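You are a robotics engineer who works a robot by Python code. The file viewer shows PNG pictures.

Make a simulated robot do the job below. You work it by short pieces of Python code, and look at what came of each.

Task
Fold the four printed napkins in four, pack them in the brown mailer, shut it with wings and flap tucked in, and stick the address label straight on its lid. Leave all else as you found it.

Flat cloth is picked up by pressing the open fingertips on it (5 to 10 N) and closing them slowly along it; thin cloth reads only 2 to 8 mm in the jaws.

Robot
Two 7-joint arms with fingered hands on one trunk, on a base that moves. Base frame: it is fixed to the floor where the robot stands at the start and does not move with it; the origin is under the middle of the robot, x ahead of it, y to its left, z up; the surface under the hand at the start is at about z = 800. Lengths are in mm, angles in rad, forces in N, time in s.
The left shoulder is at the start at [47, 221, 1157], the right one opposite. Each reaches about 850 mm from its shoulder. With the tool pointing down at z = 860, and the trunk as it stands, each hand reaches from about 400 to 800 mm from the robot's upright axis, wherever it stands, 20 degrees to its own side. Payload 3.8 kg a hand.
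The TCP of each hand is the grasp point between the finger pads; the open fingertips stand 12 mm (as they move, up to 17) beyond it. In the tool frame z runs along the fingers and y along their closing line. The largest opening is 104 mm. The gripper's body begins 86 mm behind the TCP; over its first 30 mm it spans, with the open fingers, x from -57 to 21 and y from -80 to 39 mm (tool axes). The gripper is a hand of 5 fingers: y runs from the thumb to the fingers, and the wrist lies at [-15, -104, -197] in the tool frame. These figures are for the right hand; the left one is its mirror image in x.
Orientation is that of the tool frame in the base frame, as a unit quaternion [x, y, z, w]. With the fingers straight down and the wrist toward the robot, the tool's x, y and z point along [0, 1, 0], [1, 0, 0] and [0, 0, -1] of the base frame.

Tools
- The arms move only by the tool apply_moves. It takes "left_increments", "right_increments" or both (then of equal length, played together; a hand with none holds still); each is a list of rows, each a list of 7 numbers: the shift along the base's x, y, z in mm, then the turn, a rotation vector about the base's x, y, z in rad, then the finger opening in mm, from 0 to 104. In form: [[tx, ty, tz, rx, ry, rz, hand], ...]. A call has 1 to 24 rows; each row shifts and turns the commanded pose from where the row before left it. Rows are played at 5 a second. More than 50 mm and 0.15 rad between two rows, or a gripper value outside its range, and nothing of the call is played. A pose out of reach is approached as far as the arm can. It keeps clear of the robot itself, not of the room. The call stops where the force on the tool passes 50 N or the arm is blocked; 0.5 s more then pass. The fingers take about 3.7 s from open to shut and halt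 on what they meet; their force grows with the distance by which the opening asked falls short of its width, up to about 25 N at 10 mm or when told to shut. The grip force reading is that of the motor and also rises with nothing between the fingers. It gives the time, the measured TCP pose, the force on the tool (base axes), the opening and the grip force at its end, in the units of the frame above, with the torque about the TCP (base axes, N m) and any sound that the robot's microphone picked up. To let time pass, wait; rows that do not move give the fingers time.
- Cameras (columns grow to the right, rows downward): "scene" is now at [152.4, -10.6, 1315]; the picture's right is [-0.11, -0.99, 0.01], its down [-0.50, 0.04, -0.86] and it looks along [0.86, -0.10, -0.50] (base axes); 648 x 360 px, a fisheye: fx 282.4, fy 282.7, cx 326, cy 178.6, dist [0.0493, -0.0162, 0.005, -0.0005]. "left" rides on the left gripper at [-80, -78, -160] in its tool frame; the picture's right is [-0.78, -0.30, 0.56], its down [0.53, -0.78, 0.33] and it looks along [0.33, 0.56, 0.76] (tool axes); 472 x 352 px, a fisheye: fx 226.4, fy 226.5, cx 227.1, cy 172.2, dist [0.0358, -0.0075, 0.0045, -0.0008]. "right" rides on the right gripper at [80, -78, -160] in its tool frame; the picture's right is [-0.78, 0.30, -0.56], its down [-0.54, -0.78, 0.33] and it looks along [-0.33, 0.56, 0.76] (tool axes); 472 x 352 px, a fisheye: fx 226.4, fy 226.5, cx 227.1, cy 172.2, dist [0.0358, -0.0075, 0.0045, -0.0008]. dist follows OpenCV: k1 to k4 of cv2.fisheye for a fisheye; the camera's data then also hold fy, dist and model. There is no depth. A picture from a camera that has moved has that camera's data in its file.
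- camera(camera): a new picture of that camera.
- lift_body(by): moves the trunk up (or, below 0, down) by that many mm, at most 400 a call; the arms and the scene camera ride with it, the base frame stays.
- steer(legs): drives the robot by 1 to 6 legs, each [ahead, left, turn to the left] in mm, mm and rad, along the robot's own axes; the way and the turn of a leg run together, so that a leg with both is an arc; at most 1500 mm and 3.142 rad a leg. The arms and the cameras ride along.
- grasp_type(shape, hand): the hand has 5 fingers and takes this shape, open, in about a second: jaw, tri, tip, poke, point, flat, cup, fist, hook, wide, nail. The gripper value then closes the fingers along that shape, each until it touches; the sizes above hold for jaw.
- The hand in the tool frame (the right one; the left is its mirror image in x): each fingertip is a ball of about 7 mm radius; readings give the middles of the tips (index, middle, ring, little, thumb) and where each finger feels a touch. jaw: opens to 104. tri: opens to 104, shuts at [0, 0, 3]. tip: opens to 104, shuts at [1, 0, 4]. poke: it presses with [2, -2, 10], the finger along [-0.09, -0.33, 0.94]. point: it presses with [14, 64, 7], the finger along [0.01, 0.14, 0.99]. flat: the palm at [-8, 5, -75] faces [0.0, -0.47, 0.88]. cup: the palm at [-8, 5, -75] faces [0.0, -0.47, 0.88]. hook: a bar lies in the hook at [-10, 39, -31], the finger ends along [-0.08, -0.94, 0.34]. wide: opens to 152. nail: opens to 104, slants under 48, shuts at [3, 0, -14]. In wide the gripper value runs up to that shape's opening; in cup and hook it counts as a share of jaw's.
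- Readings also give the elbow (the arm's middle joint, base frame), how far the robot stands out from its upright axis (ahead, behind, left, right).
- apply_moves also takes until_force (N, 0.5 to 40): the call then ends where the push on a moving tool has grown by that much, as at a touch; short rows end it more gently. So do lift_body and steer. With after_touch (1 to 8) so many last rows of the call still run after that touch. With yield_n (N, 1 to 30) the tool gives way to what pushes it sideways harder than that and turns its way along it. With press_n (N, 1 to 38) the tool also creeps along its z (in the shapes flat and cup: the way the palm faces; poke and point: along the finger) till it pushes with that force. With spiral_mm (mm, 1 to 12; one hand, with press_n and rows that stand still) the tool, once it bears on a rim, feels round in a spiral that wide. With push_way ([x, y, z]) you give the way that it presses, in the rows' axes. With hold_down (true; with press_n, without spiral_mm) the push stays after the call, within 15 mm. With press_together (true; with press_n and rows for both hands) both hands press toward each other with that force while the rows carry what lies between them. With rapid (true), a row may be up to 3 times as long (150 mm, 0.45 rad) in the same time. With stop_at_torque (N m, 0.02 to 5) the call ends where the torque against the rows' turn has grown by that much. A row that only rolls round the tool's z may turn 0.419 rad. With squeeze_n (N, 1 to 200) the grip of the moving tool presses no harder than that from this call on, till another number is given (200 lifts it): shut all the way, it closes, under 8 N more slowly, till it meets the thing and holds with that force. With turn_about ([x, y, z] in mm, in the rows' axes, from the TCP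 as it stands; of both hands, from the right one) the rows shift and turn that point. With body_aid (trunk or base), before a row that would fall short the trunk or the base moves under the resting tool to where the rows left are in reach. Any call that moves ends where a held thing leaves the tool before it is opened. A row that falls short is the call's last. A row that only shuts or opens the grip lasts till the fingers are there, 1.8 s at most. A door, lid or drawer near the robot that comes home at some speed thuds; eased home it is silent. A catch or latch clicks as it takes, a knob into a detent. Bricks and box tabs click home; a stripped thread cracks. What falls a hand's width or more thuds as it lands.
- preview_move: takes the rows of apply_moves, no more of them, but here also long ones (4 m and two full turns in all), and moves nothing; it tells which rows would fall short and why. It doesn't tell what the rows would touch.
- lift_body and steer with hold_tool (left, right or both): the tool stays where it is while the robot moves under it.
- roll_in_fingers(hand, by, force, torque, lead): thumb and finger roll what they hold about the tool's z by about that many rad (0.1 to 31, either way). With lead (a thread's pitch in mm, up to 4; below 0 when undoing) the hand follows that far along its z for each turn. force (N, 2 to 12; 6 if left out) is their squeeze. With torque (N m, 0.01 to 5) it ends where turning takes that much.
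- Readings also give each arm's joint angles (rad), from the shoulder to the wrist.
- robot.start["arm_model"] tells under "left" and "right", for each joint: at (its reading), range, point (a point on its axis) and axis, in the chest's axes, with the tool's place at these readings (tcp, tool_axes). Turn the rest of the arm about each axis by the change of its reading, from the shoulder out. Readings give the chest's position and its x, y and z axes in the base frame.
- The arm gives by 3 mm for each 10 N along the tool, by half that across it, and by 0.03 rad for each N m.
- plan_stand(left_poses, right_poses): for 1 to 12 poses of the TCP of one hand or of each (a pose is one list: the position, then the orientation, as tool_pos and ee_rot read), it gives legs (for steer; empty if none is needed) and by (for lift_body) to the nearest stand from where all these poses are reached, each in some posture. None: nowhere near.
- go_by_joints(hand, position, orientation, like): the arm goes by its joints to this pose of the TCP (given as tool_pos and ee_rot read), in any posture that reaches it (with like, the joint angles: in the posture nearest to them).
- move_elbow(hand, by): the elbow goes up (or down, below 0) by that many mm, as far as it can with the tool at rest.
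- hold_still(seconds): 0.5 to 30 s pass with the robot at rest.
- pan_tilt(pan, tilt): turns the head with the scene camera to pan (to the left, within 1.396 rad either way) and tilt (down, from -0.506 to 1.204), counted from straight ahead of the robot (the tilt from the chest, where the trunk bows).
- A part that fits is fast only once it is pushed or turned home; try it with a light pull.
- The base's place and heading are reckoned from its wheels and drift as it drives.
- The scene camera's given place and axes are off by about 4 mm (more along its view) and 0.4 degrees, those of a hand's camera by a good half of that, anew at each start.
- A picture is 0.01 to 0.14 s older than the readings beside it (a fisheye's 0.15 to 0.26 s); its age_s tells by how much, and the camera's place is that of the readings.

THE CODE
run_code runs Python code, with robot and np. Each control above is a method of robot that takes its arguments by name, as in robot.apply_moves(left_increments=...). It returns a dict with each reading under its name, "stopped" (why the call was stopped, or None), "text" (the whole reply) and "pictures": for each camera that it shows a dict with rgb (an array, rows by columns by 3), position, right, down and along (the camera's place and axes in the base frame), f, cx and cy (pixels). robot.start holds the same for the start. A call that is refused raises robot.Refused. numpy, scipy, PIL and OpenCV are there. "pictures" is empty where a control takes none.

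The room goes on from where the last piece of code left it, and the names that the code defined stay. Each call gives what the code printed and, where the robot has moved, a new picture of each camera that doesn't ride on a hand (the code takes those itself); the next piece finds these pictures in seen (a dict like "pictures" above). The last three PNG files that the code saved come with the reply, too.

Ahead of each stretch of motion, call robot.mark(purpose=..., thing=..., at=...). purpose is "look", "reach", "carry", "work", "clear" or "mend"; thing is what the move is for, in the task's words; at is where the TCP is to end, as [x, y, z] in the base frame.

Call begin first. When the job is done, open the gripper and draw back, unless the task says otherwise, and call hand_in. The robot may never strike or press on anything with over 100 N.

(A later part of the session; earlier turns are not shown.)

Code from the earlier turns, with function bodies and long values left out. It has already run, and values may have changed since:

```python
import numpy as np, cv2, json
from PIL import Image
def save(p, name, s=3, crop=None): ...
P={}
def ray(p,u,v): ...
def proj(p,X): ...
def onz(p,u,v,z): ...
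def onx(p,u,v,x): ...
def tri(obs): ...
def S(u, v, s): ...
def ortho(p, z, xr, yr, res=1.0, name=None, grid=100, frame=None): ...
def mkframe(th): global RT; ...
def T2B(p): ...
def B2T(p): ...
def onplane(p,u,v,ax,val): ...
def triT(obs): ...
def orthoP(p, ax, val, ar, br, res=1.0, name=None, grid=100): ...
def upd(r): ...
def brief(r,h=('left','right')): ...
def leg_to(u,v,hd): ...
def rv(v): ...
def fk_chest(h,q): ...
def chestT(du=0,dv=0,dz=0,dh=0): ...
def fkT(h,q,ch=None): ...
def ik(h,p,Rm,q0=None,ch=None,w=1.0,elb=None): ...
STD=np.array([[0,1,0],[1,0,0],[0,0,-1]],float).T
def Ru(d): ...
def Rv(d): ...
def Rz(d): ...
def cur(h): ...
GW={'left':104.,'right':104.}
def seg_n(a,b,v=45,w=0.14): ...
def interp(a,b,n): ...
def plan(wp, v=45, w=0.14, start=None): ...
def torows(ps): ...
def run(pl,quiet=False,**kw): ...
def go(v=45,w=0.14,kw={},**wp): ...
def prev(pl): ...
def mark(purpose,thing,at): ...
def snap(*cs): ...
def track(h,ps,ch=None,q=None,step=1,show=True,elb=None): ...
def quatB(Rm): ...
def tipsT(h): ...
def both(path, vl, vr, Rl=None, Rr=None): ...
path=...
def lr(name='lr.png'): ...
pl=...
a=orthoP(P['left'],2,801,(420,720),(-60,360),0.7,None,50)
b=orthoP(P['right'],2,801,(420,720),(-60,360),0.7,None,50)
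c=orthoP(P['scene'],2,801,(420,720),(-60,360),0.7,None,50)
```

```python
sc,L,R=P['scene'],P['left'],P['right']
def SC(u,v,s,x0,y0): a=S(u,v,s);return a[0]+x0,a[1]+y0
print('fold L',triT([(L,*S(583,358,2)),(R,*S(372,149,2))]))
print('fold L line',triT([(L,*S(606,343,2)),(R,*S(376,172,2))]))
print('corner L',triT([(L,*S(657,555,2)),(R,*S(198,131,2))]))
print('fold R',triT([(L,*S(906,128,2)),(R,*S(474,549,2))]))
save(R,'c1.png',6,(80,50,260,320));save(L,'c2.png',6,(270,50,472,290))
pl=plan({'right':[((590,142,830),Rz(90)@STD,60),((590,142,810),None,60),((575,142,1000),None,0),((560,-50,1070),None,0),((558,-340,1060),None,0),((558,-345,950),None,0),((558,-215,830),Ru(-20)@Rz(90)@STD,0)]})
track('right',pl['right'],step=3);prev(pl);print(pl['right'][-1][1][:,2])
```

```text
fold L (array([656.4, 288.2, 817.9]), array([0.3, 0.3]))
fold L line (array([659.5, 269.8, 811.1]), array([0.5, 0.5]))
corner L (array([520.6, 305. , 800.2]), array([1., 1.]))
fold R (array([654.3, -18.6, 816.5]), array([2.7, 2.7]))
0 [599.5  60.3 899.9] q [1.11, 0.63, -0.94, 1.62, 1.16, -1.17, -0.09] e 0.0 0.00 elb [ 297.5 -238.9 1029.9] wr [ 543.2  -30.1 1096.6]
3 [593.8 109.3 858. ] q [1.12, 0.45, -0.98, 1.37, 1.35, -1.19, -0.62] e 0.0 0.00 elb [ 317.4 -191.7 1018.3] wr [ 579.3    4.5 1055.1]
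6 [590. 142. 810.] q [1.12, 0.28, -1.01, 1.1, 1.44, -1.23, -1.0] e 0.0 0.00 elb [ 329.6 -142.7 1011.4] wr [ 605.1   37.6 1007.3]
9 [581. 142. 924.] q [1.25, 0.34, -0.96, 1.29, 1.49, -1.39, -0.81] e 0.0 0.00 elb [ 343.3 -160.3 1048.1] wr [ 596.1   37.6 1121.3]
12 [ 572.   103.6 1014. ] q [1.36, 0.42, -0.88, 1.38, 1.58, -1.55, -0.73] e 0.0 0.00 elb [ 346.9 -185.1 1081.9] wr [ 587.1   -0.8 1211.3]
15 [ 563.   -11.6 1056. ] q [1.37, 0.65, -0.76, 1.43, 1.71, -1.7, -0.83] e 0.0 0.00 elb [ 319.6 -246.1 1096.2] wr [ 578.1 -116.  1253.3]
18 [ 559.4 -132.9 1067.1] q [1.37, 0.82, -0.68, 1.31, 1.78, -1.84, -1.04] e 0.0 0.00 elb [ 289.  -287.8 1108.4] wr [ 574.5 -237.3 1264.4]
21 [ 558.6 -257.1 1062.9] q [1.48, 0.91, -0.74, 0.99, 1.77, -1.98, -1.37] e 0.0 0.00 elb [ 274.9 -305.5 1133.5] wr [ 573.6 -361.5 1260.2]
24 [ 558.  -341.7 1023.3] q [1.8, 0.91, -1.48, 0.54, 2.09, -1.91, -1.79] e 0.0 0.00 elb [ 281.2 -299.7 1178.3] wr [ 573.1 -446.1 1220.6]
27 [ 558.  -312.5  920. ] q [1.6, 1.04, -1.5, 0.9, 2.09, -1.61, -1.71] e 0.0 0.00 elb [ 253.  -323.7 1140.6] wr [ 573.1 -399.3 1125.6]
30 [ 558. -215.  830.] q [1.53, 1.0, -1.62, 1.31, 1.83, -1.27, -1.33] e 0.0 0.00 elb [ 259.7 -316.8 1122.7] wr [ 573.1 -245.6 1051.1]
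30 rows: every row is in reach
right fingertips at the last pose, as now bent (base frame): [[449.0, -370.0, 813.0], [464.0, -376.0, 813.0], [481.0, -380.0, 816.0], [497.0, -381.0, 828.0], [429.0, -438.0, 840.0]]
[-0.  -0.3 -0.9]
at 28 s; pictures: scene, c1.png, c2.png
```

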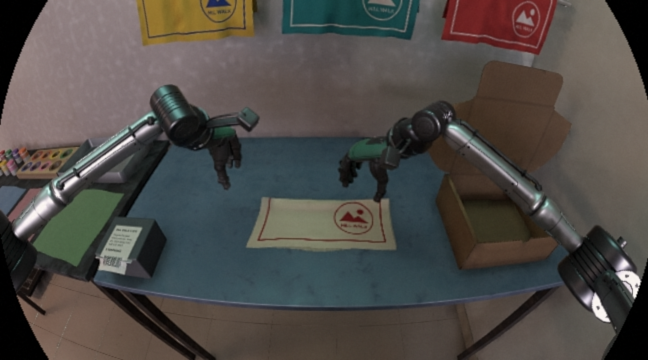

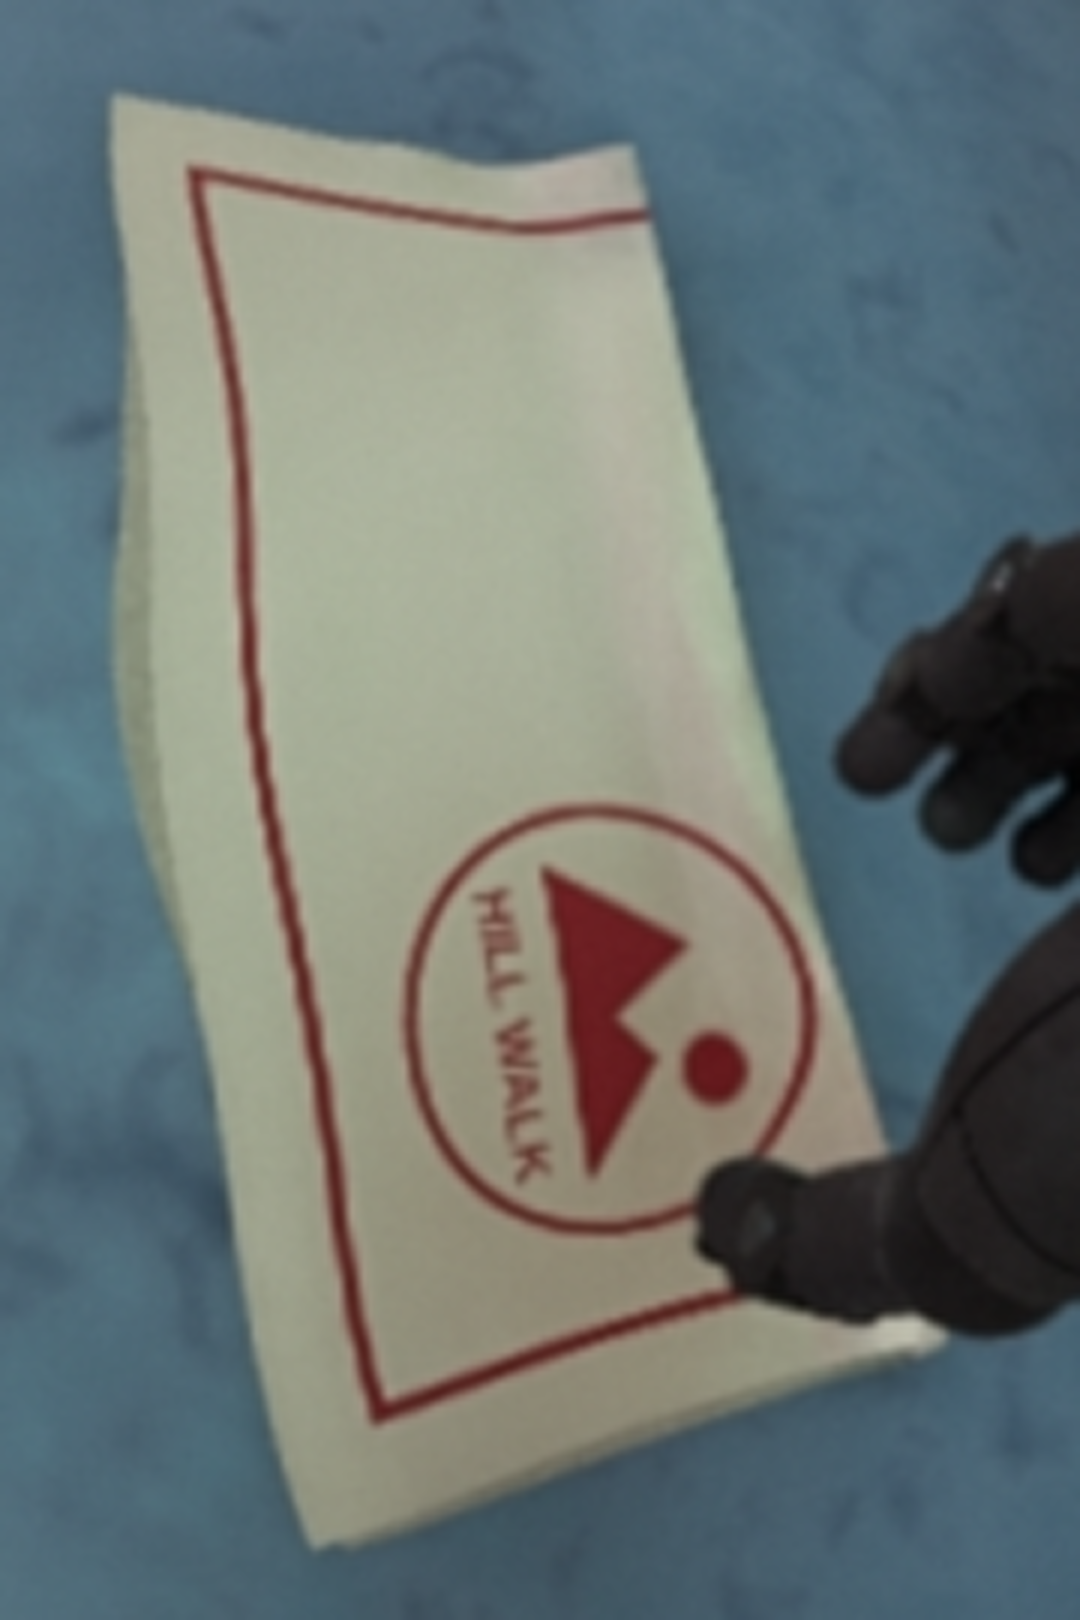

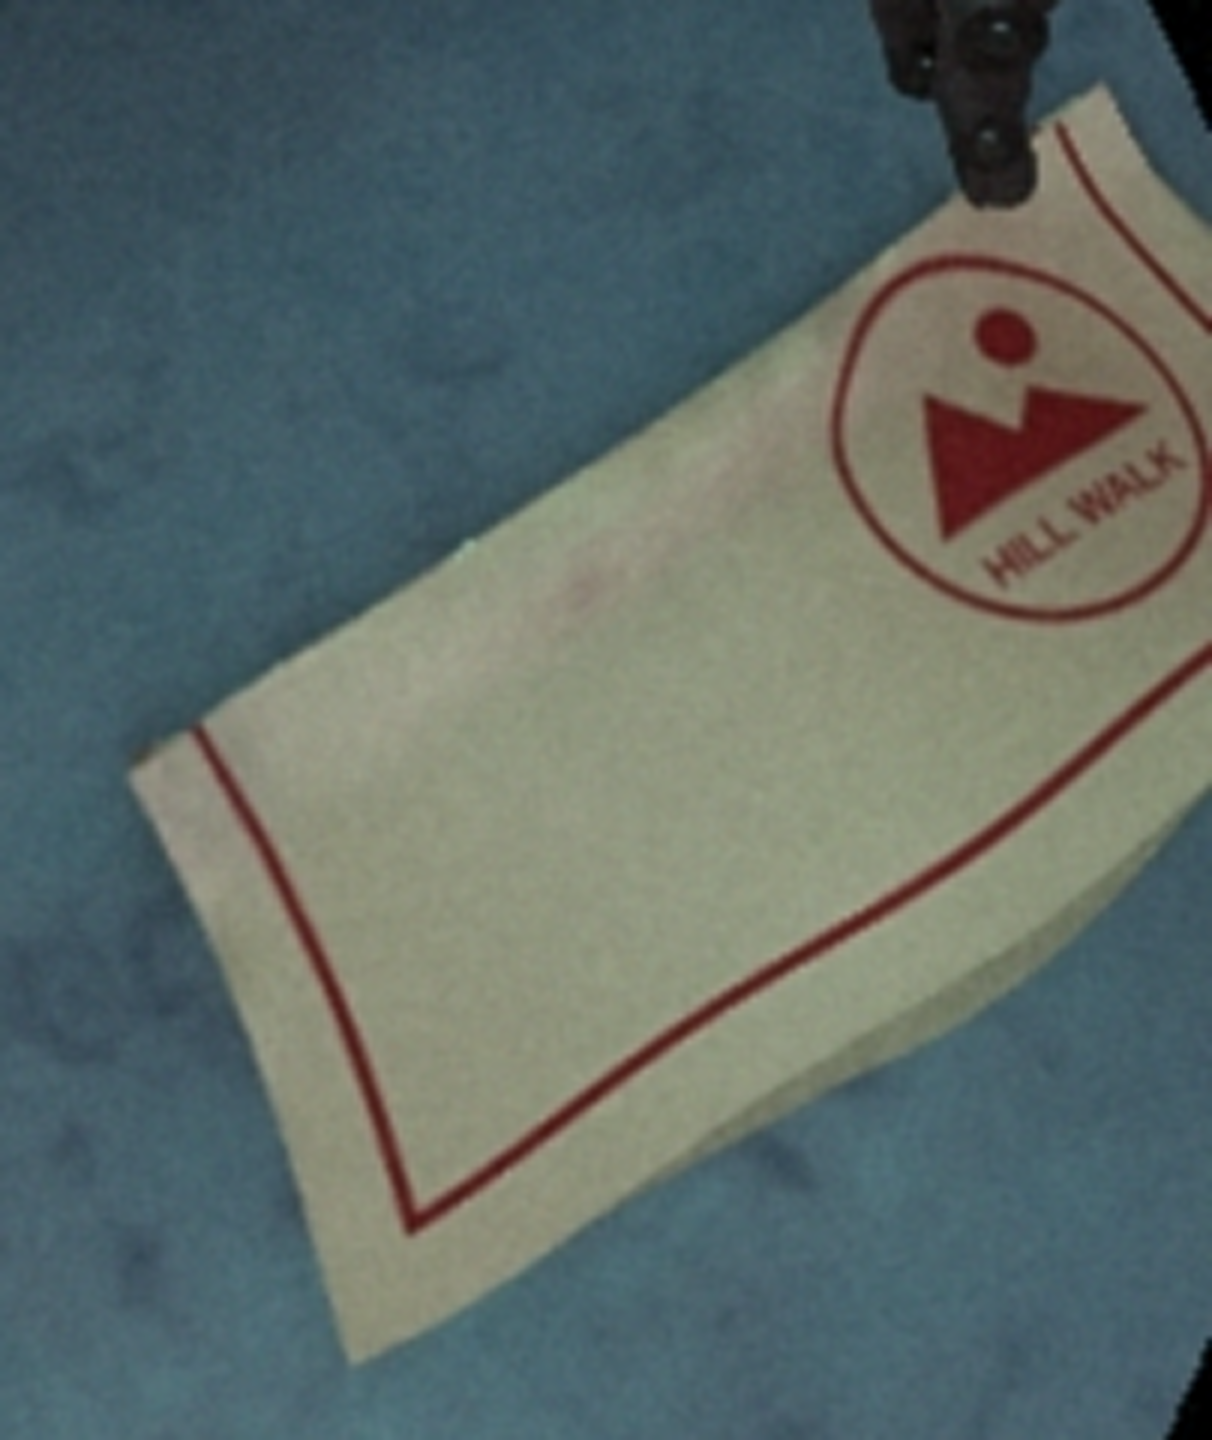

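```python
RY=Rz(90)@STD
mark('reach','cream napkin',(592,142,810))
r=go(right=[((592,142,835),RY,60),((592,142,818),RY,60,1)])
r=run(plan({'right':[((592,142,806),RY,60,5)]}),until_force=2.5)
mark('work','cream napkin',(592,142,810))
def pinch(hs,g0=60,f=7,pre=3):
    rows=[[0,0,0,0,0,0,float(g0)]]*pre+[[0,0,0,0,0,0,float(g)] for g in list(np.arange(g0-6,0,-6))+[0,0]]
    r=robot.apply_moves(**{h+'_increments':rows for h in hs},press_n=f);brief(r,hs)
    for h in hs: GW[h]=0;print(h,r[h+'_fingertips'],r.get(h+'_touch'))
    return r
r=pinch(['right'])
def o3(z=801,ur=(420,720),vr=(-60,360),res=0.7,cams=('left','scene','right')):
    Image.fromarray(np.hstack([orthoP(P[c],2,z,ur,vr,res,None,50) for c in cams])).save('o1.png')
snap();lr();o3()
```

```text
t=29.7 stopped=None
 right T[591.5 142.5 817.6] F[0.1 0.1 0.2] w=59.3 gf=0.0 elbowT[ 332.3 -142.1 1014.9]
t=31.4 stopped=stopped in row 5 (right hand): the force on the tool changed by as much as was asked; the commanded pose now lies on the row's line, as far along as the tool got
 right T[592.  142.2 808.8] F[0.1 0.1 0.9] w=60.1 gf=0.0 elbowT[ 331.3 -142.4 1015.1]
t=33.4 stopped=stopped in row 6 (right hand): the held thing left the tool; the commanded pose is now the measured one
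 right T[592.2 143.1 808.7] F[-0.2  0.   5.1] w=42.1 gf=0.0 elbowT[ 330.5 -142.7 1013.9]
right [[6.4, 31.8, 5.4], [-12.1, 28.8, 4.0], [-28.3, 29.1, 0.4], [-42.8, 30.4, -12.0], [0.0, -28.0, 3.3]] None
at 34 s; pictures: scene, lr.png, o1.png
```

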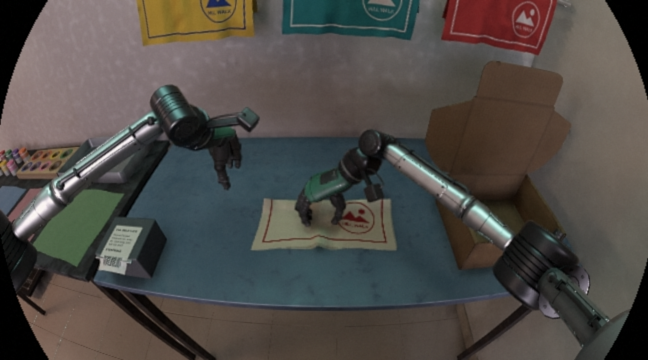

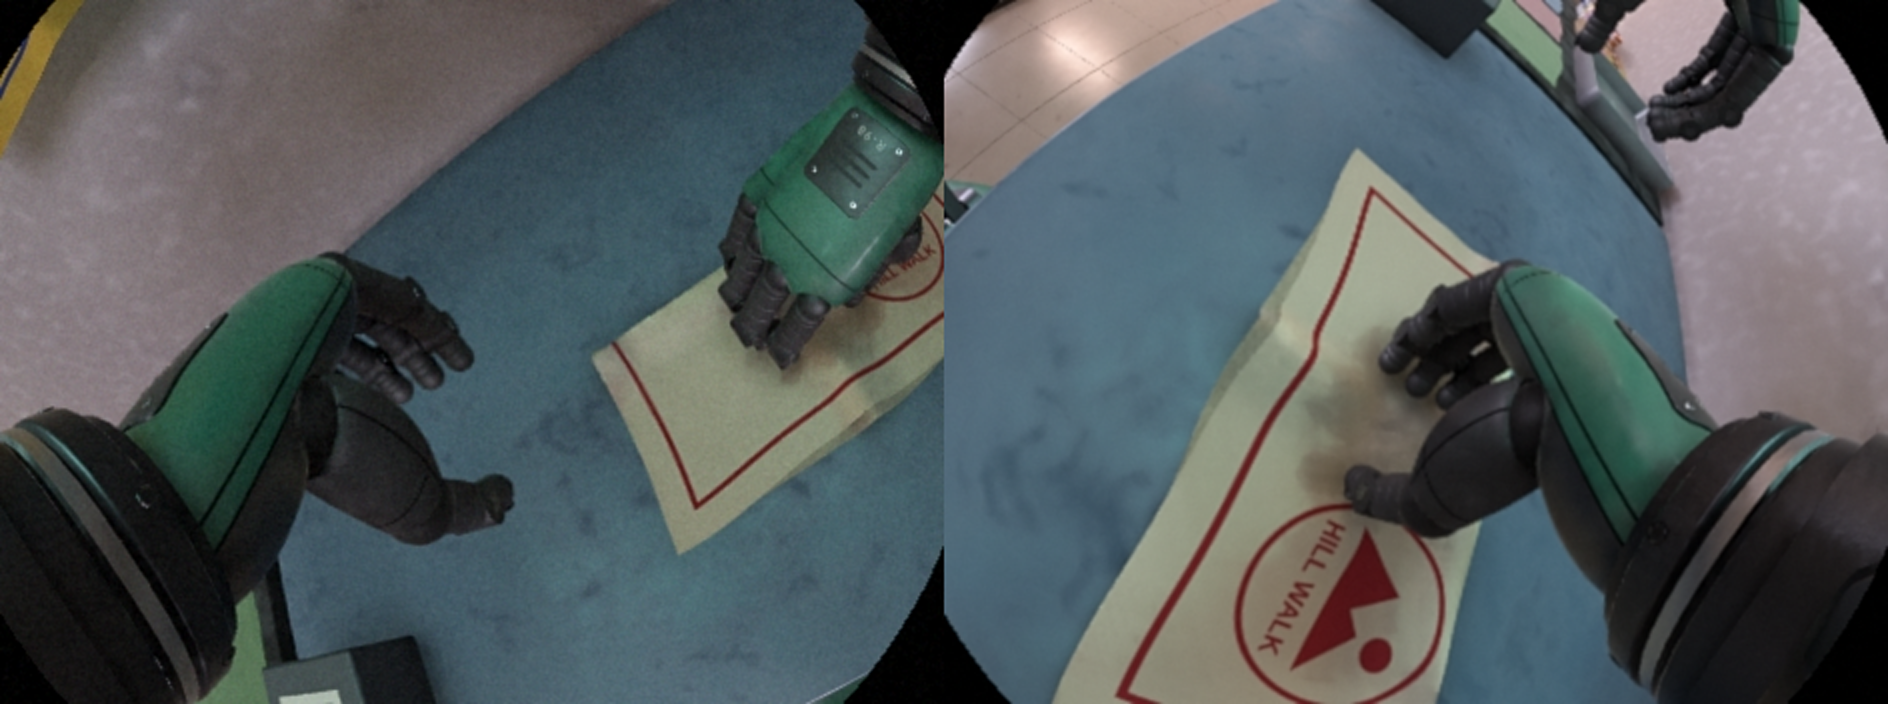

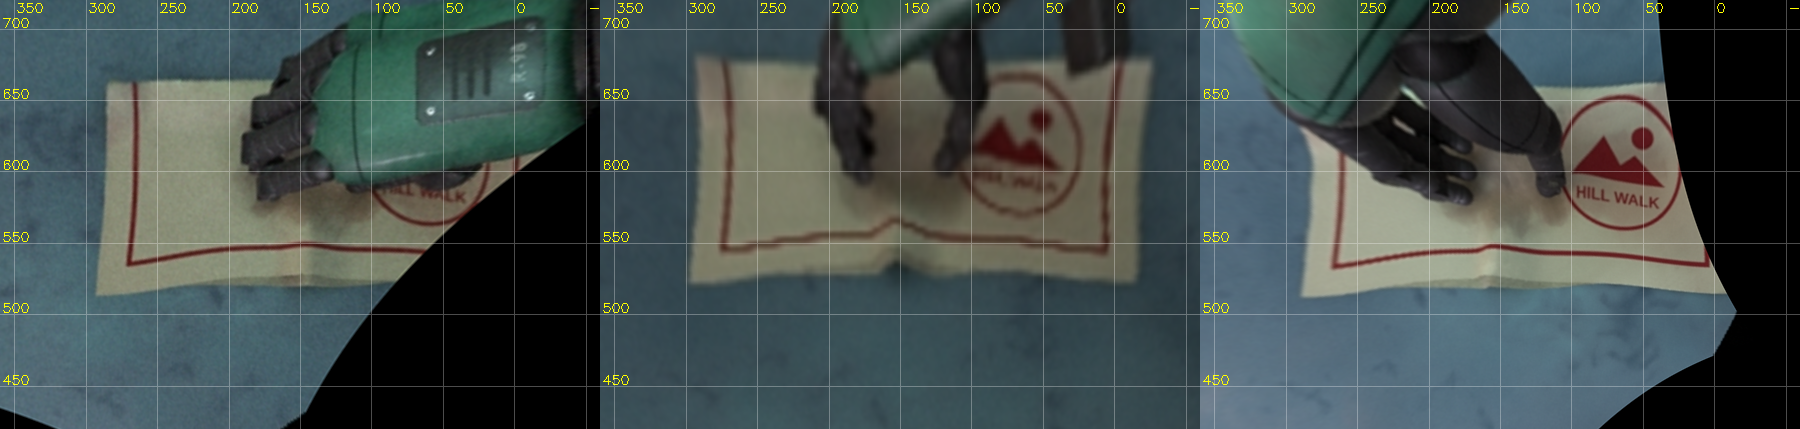

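```python
tw=T2B([np.radians(1.0),0,0]).tolist()
rows=[[0,0,0,*tw,42.]]*2+[[0,0,0,0,0,0,42.]]+[[0,0,0,0,0,0,float(g)] for g in [36,30,24,18,12,6,0,0,0]]
r=robot.apply_moves(right_increments=rows,press_n=8);brief(r,['right']);GW['right']=0
print(r['right_fingertips'],r.get('right_touch'),r['right_wrist_torque'])
snap();lr();o3()
```

```text
t=38.2 stopped=None
 right T[591.4 144.9 807.3] F[-0.7  0.8  8.3] w=8.6 gf=25.0 elbowT[ 327.7 -143.7 1009.1]
[[5.0, 11.1, 2.5], [-11.2, 11.0, 3.3], [-27.9, 7.1, 0.8], [-43.1, 8.8, -12.5], [0.6, -3.3, 0.1]] None [0.13, -0.01, 0.03]
at 38 s; pictures: scene, lr.png, o1.png
```

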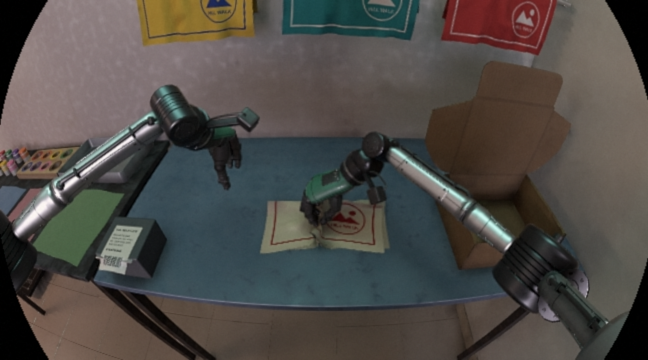

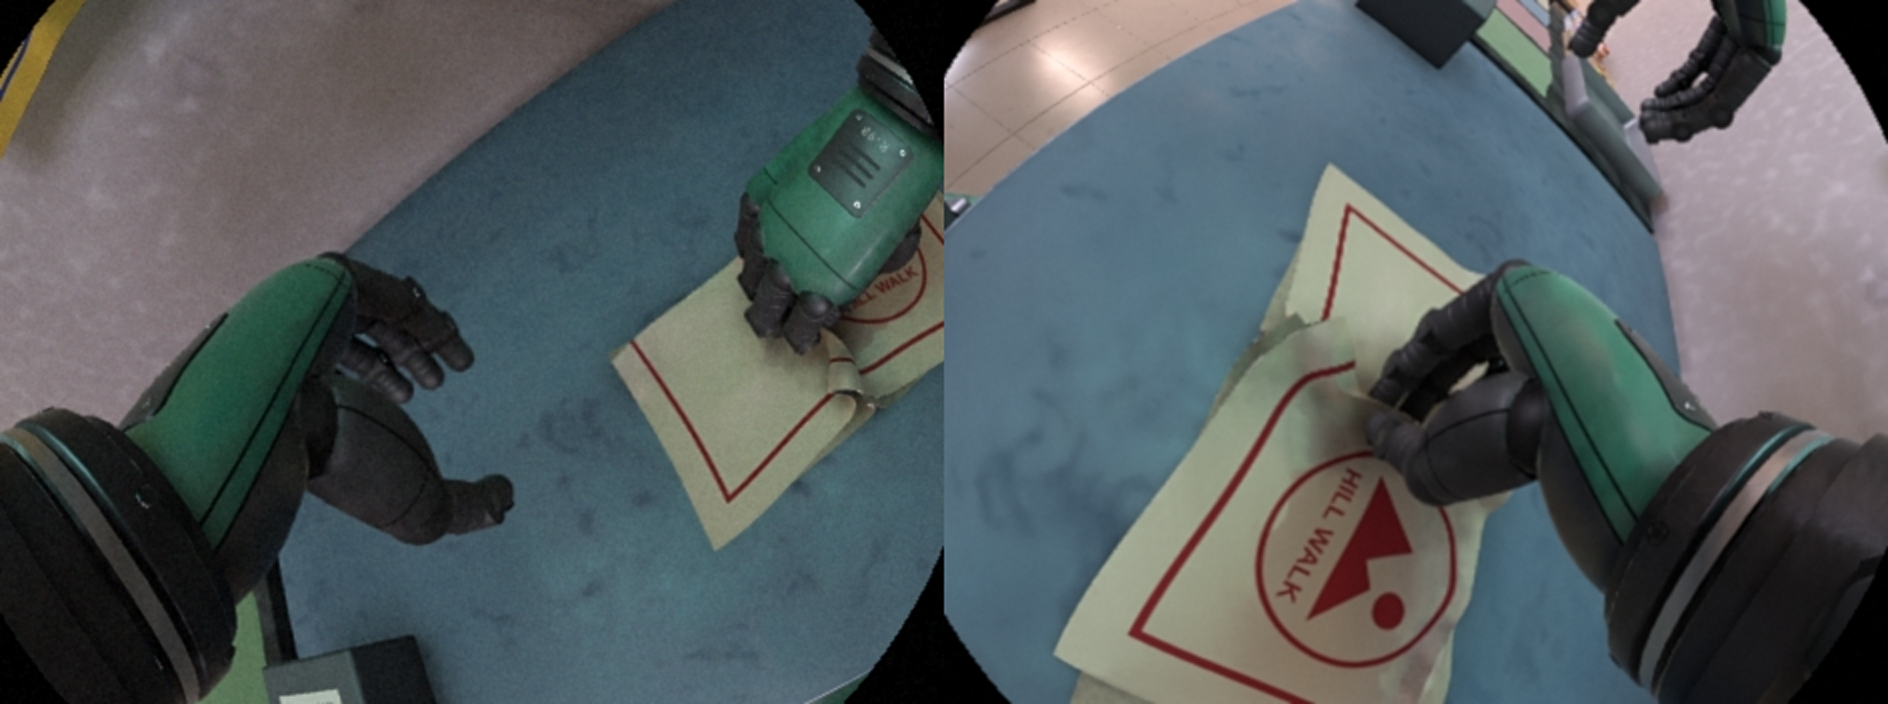

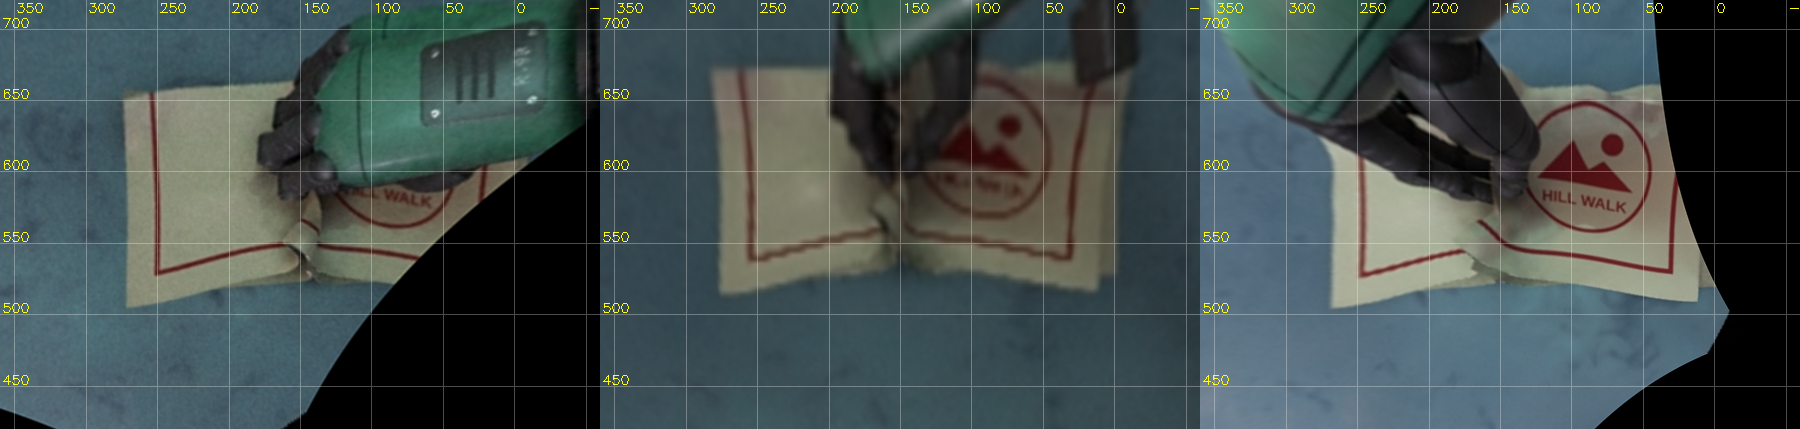

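```python
mark('carry','cream napkin',(575,120,1000))
r=go(v=30,right=[((591,144,830),RY,0,2),((580,135,1000),RY,0)])
print(r['right_fingertips'])
snap();lr();save(P['scene'],'scene.png',5,(200,80,460,300))
```

```text
t=40.8 stopped=None
 right T[580.4 132.9 994.7] F[ 0.   0.4 -0.2] w=3.9 gf=24.8 elbowT[ 352.6 -164.1 1081.3]
[[1.3, 11.1, 3.7], [-10.9, 10.1, 4.1], [-27.3, 3.9, 0.6], [-42.8, 6.6, -11.5], [-0.5, -3.1, 1.0]]
at 41 s; pictures: scene, lr.png, scene.png
```

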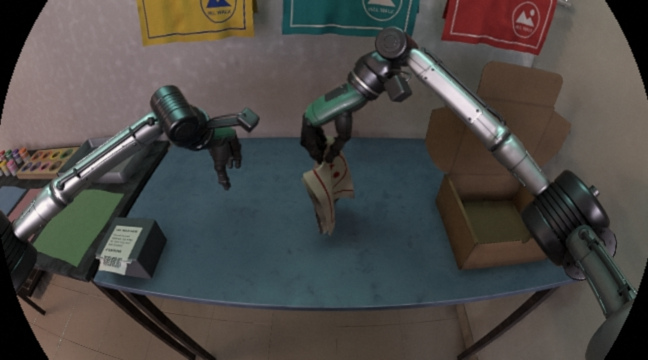

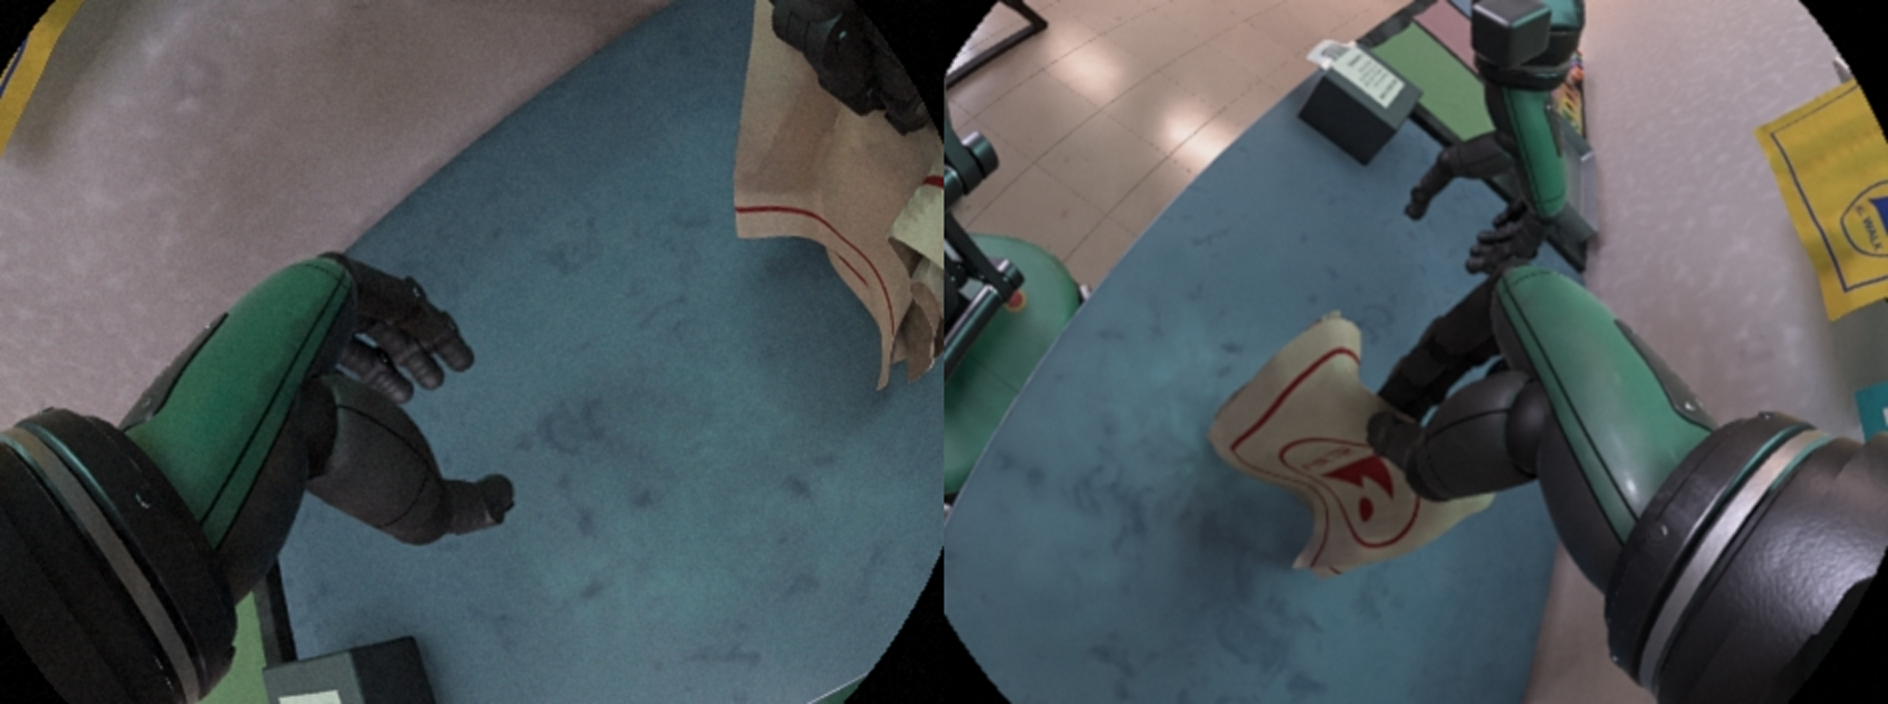

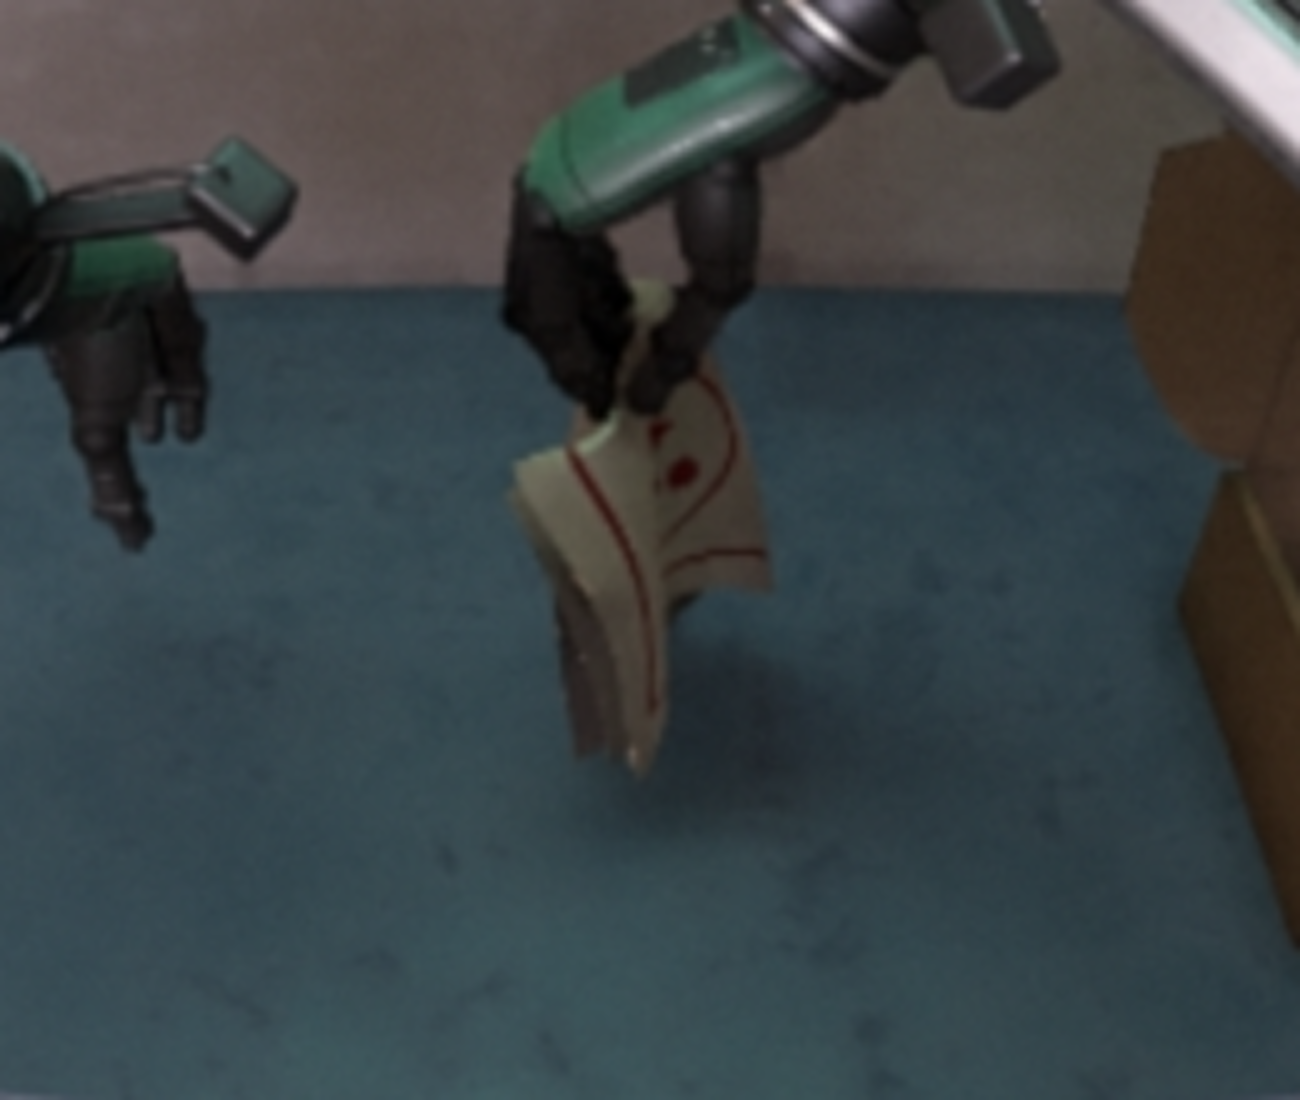

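```python
mark('carry','cream napkin',(563,-325,828))
pl=plan({'right':[((563,-80,988),RY,0),((563,-165,972),Ru(4)@RY,0),((563,-230,930),Ru(8)@RY,0)]},v=35)
pl2=plan({'right':[((563,-285,865),Ru(12)@RY,0),((563,-325,828),Ru(15)@RY,0)]},v=30,start={'right':pl['right'][-1]})
print((Ru(15)@RY)[:,2])
track('right',pl['right']+pl2['right'][1:],step=4)
prev({'right':pl['right']+pl2['right'][1:]})
```

```text
[ 0.   0.3 -1. ]
0 [580.4 132.9 994.7] q [1.37, 0.35, -0.93, 1.3, 1.55, -1.49, -0.74] e 0.0 0.00 elb [ 352.9 -163.7 1080.9] wr [ 595.2   29.3 1192.4]
4 [570.4  11.2 990.9] q [1.28, 0.63, -0.82, 1.44, 1.66, -1.58, -0.87] e 0.0 0.00 elb [ 315.2 -240.6 1072. ] wr [ 585.4  -92.8 1188.3]
8 [ 563.  -108.3  982.7] q [1.2, 0.84, -0.73, 1.39, 1.77, -1.66, -1.1] e 0.0 0.00 elb [ 274.  -291.3 1075. ] wr [ 578.1 -217.3 1177.5]
12 [ 563.  -208.3  944. ] q [1.13, 0.92, -0.67, 1.12, 1.85, -1.73, -1.43] e 0.0 0.00 elb [ 254.6 -307.3 1072.8] wr [ 578.1 -334.9 1127.8]
16 [ 563. -285.  865.] q [1.23, 0.78, -0.73, 0.49, 1.78, -1.82, -1.9] e 0.0 0.00 elb [ 288.1 -277.3 1075.7] wr [ 578.1 -428.1 1036.3]
18 [ 563. -325.  828.] q [1.3, 0.72, -0.78, 0.19, 1.76, -1.8, -2.13] e 14.2 0.08 elb [ 303.3 -262.9 1084.1] wr [ 553.8 -460.5 1002.7]
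18 rows: right hand would fall short: row 17, 18 (row 17: the arm is stretched; short by 15.0 mm and 0.017 rad; the last pose is in reach with the trunk moved by -200.0 mm; with body_aid the robot looks for a place from which the rows are in reach)
right fingertips at the last pose, as now bent (base frame): [[409.0, -496.0, 826.0], [420.0, -502.0, 826.0], [434.0, -514.0, 828.0], [447.0, -521.0, 840.0], [405.0, -510.0, 825.0]]
at 42 s; pictures: scene
```

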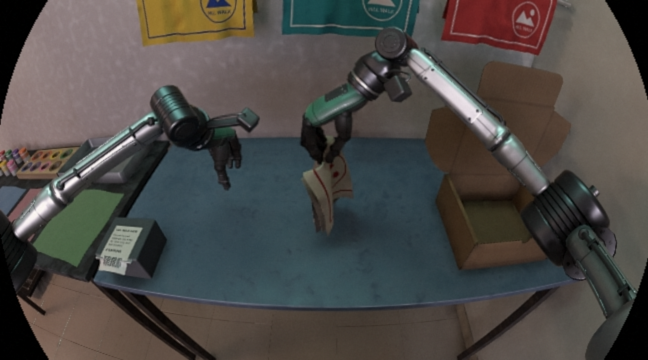

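```python
pl=plan({'right':[((563,-80,988),RY,0),((563,-165,972),Ru(-4)@RY,0),((563,-230,930),Ru(-8)@RY,0)]},v=35)
pl2=plan({'right':[((563,-285,865),Ru(-12)@RY,0),((563,-325,828),Ru(-15)@RY,0)]},v=30,start={'right':pl['right'][-1]})
rr=prev({'right':pl['right']+pl2['right'][1:]})
if 'every row is in reach' in rr['text']:
    r=run(pl)
    snap();lr();save(P['scene'],'scene.png',6,(400,80,620,300))
```

```text
18 rows: every row is in reach
right fingertips at the last pose, as now bent (base frame): [[409.0, -498.0, 820.0], [419.0, -504.0, 821.0], [434.0, -514.0, 826.0], [449.0, -515.0, 837.0], [405.0, -510.0, 827.0]]
t=45.9 stopped=None
 right T[ 562.9 -230.3  928.4] F[-0.1  0.2  0.1] w=3.9 gf=25.4 elbowT[ 254.2 -310.9 1081. ]
at 46 s; pictures: scene, lr.png, scene.png
```

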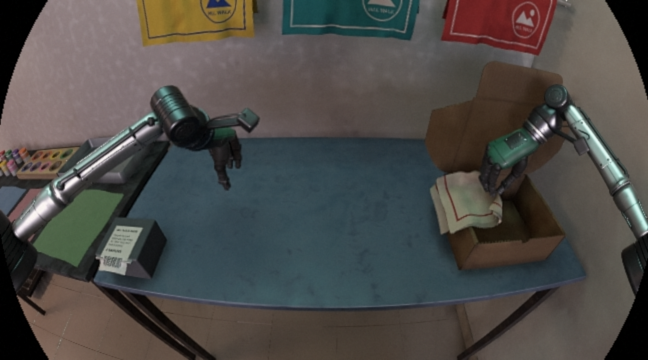

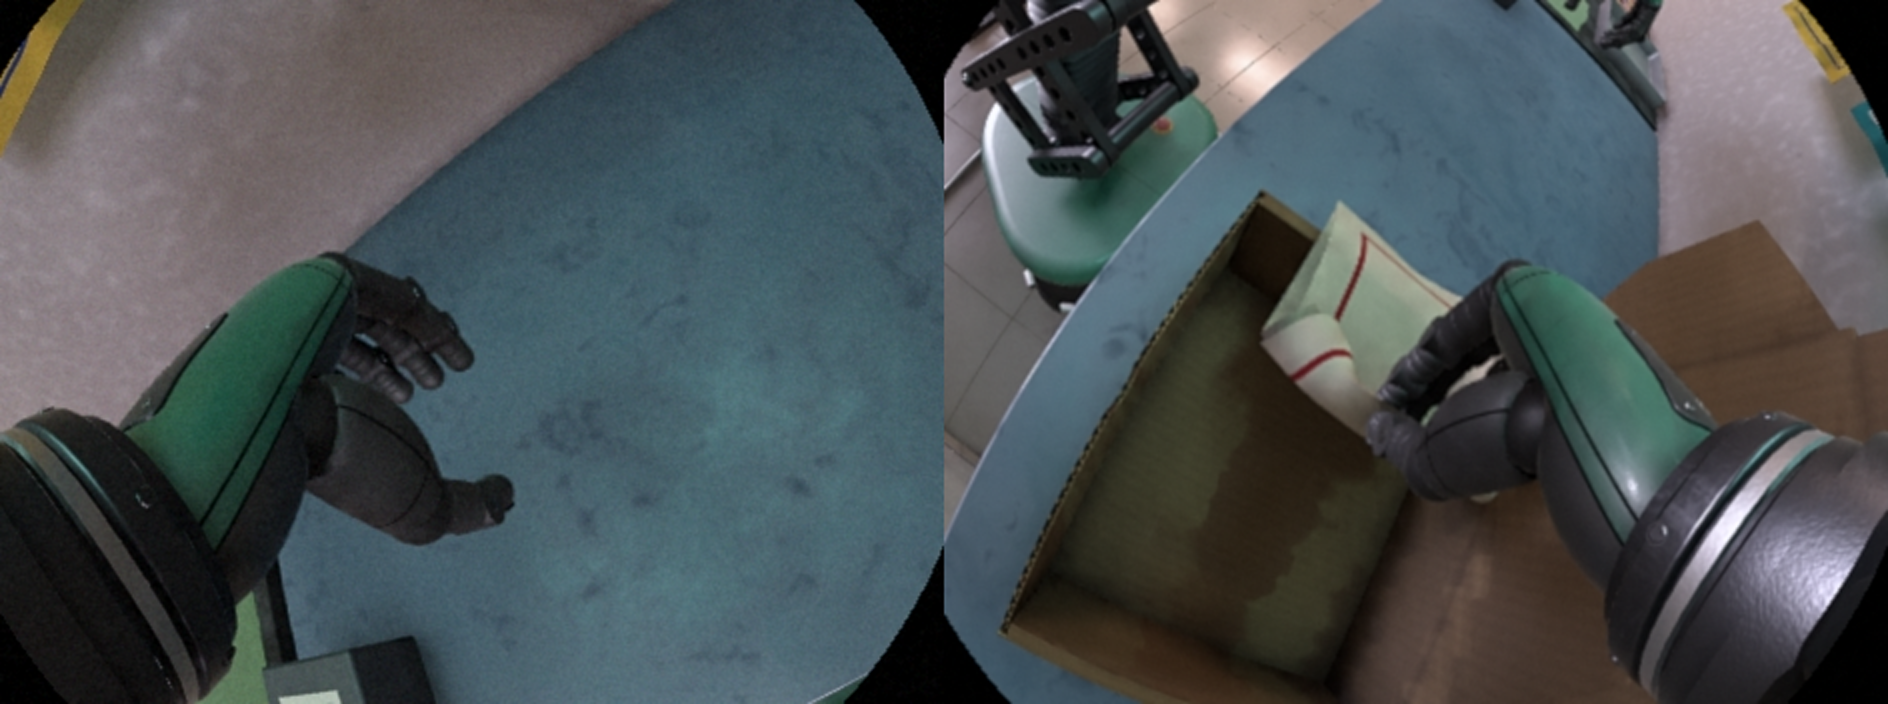

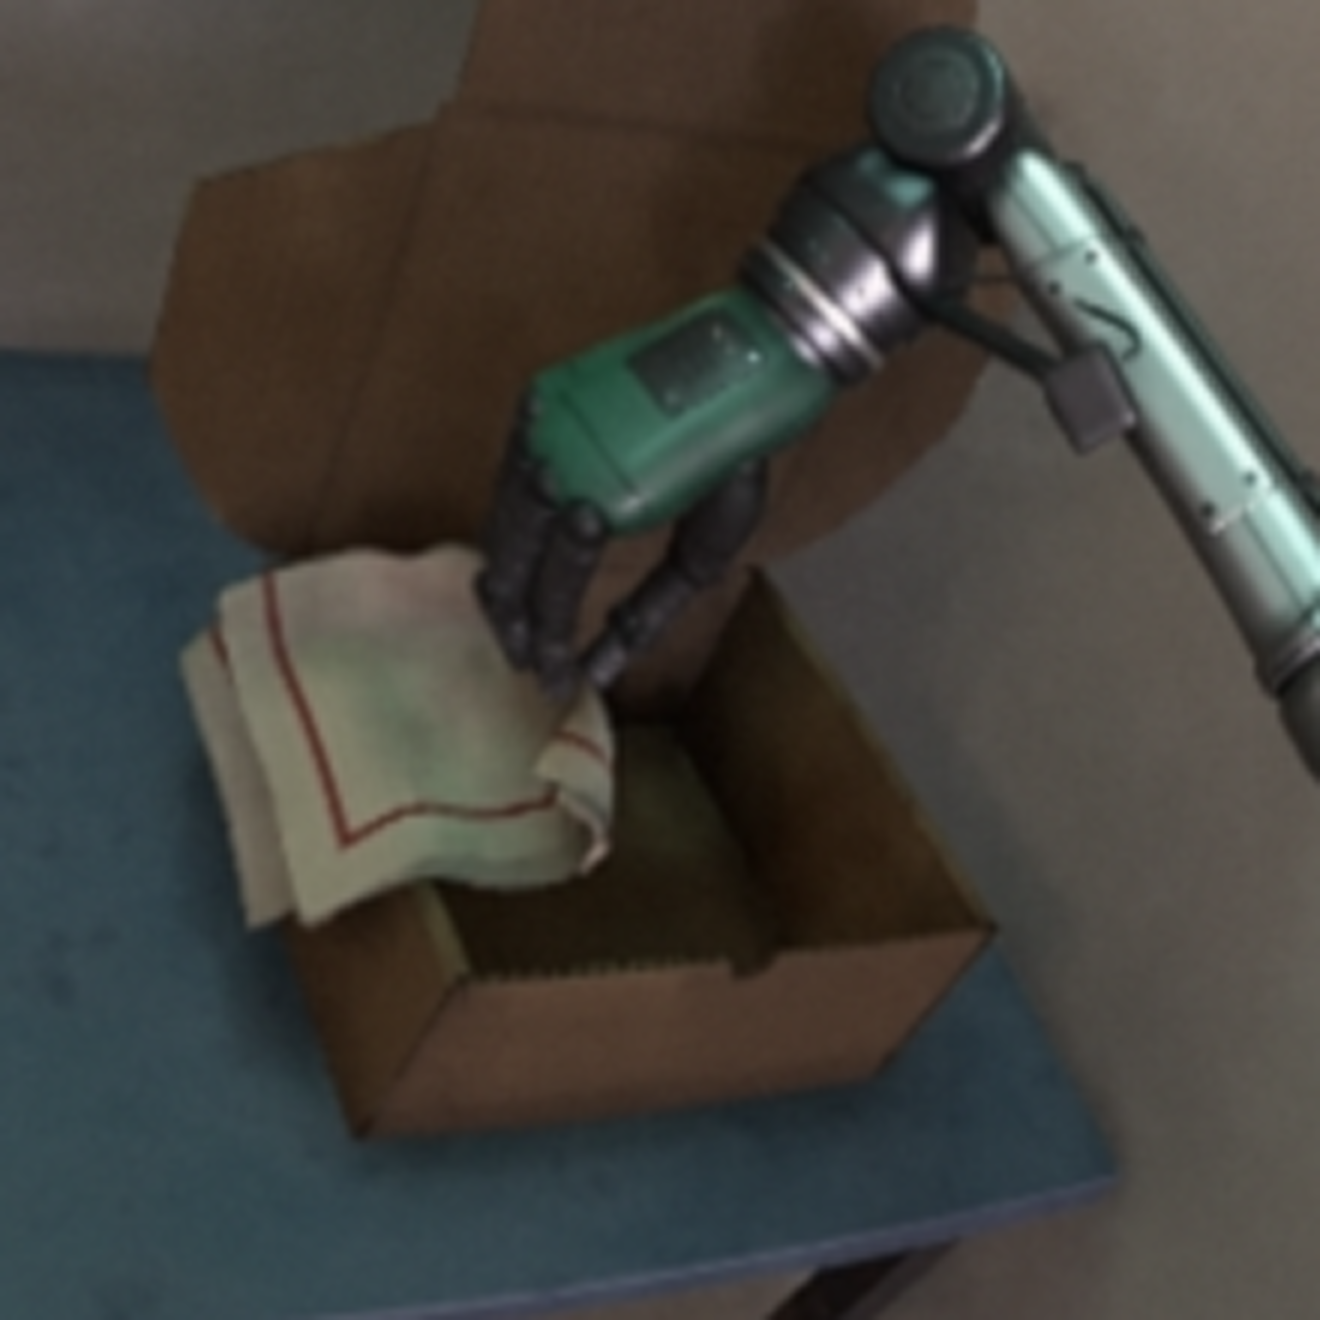

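```python
a=orthoP(P['right'],2,893,(420,720),(-430,-90),0.6,None,50)
b=orthoP(P['scene'],2,893,(420,720),(-430,-90),0.6,None,50)
Image.fromarray(np.hstack([a,b])).save('o1.png')
r=go(v=25,right=[((561,-285,872),Ru(-12)@RY,0),((561,-325,835),Ru(-15)@RY,0)])
snap();lr();save(P['scene'],'scene.png',6,(400,80,620,300))
```

```text
t=47.9 stopped=None
 right T[ 561.  -325.1  835.4] F[0.2 0.2 0.2] w=3.9 gf=24.6 elbowT[ 253.4 -305.7 1065.9]
at 48 s; pictures: scene, o1.png, lr.png, scene.png
```

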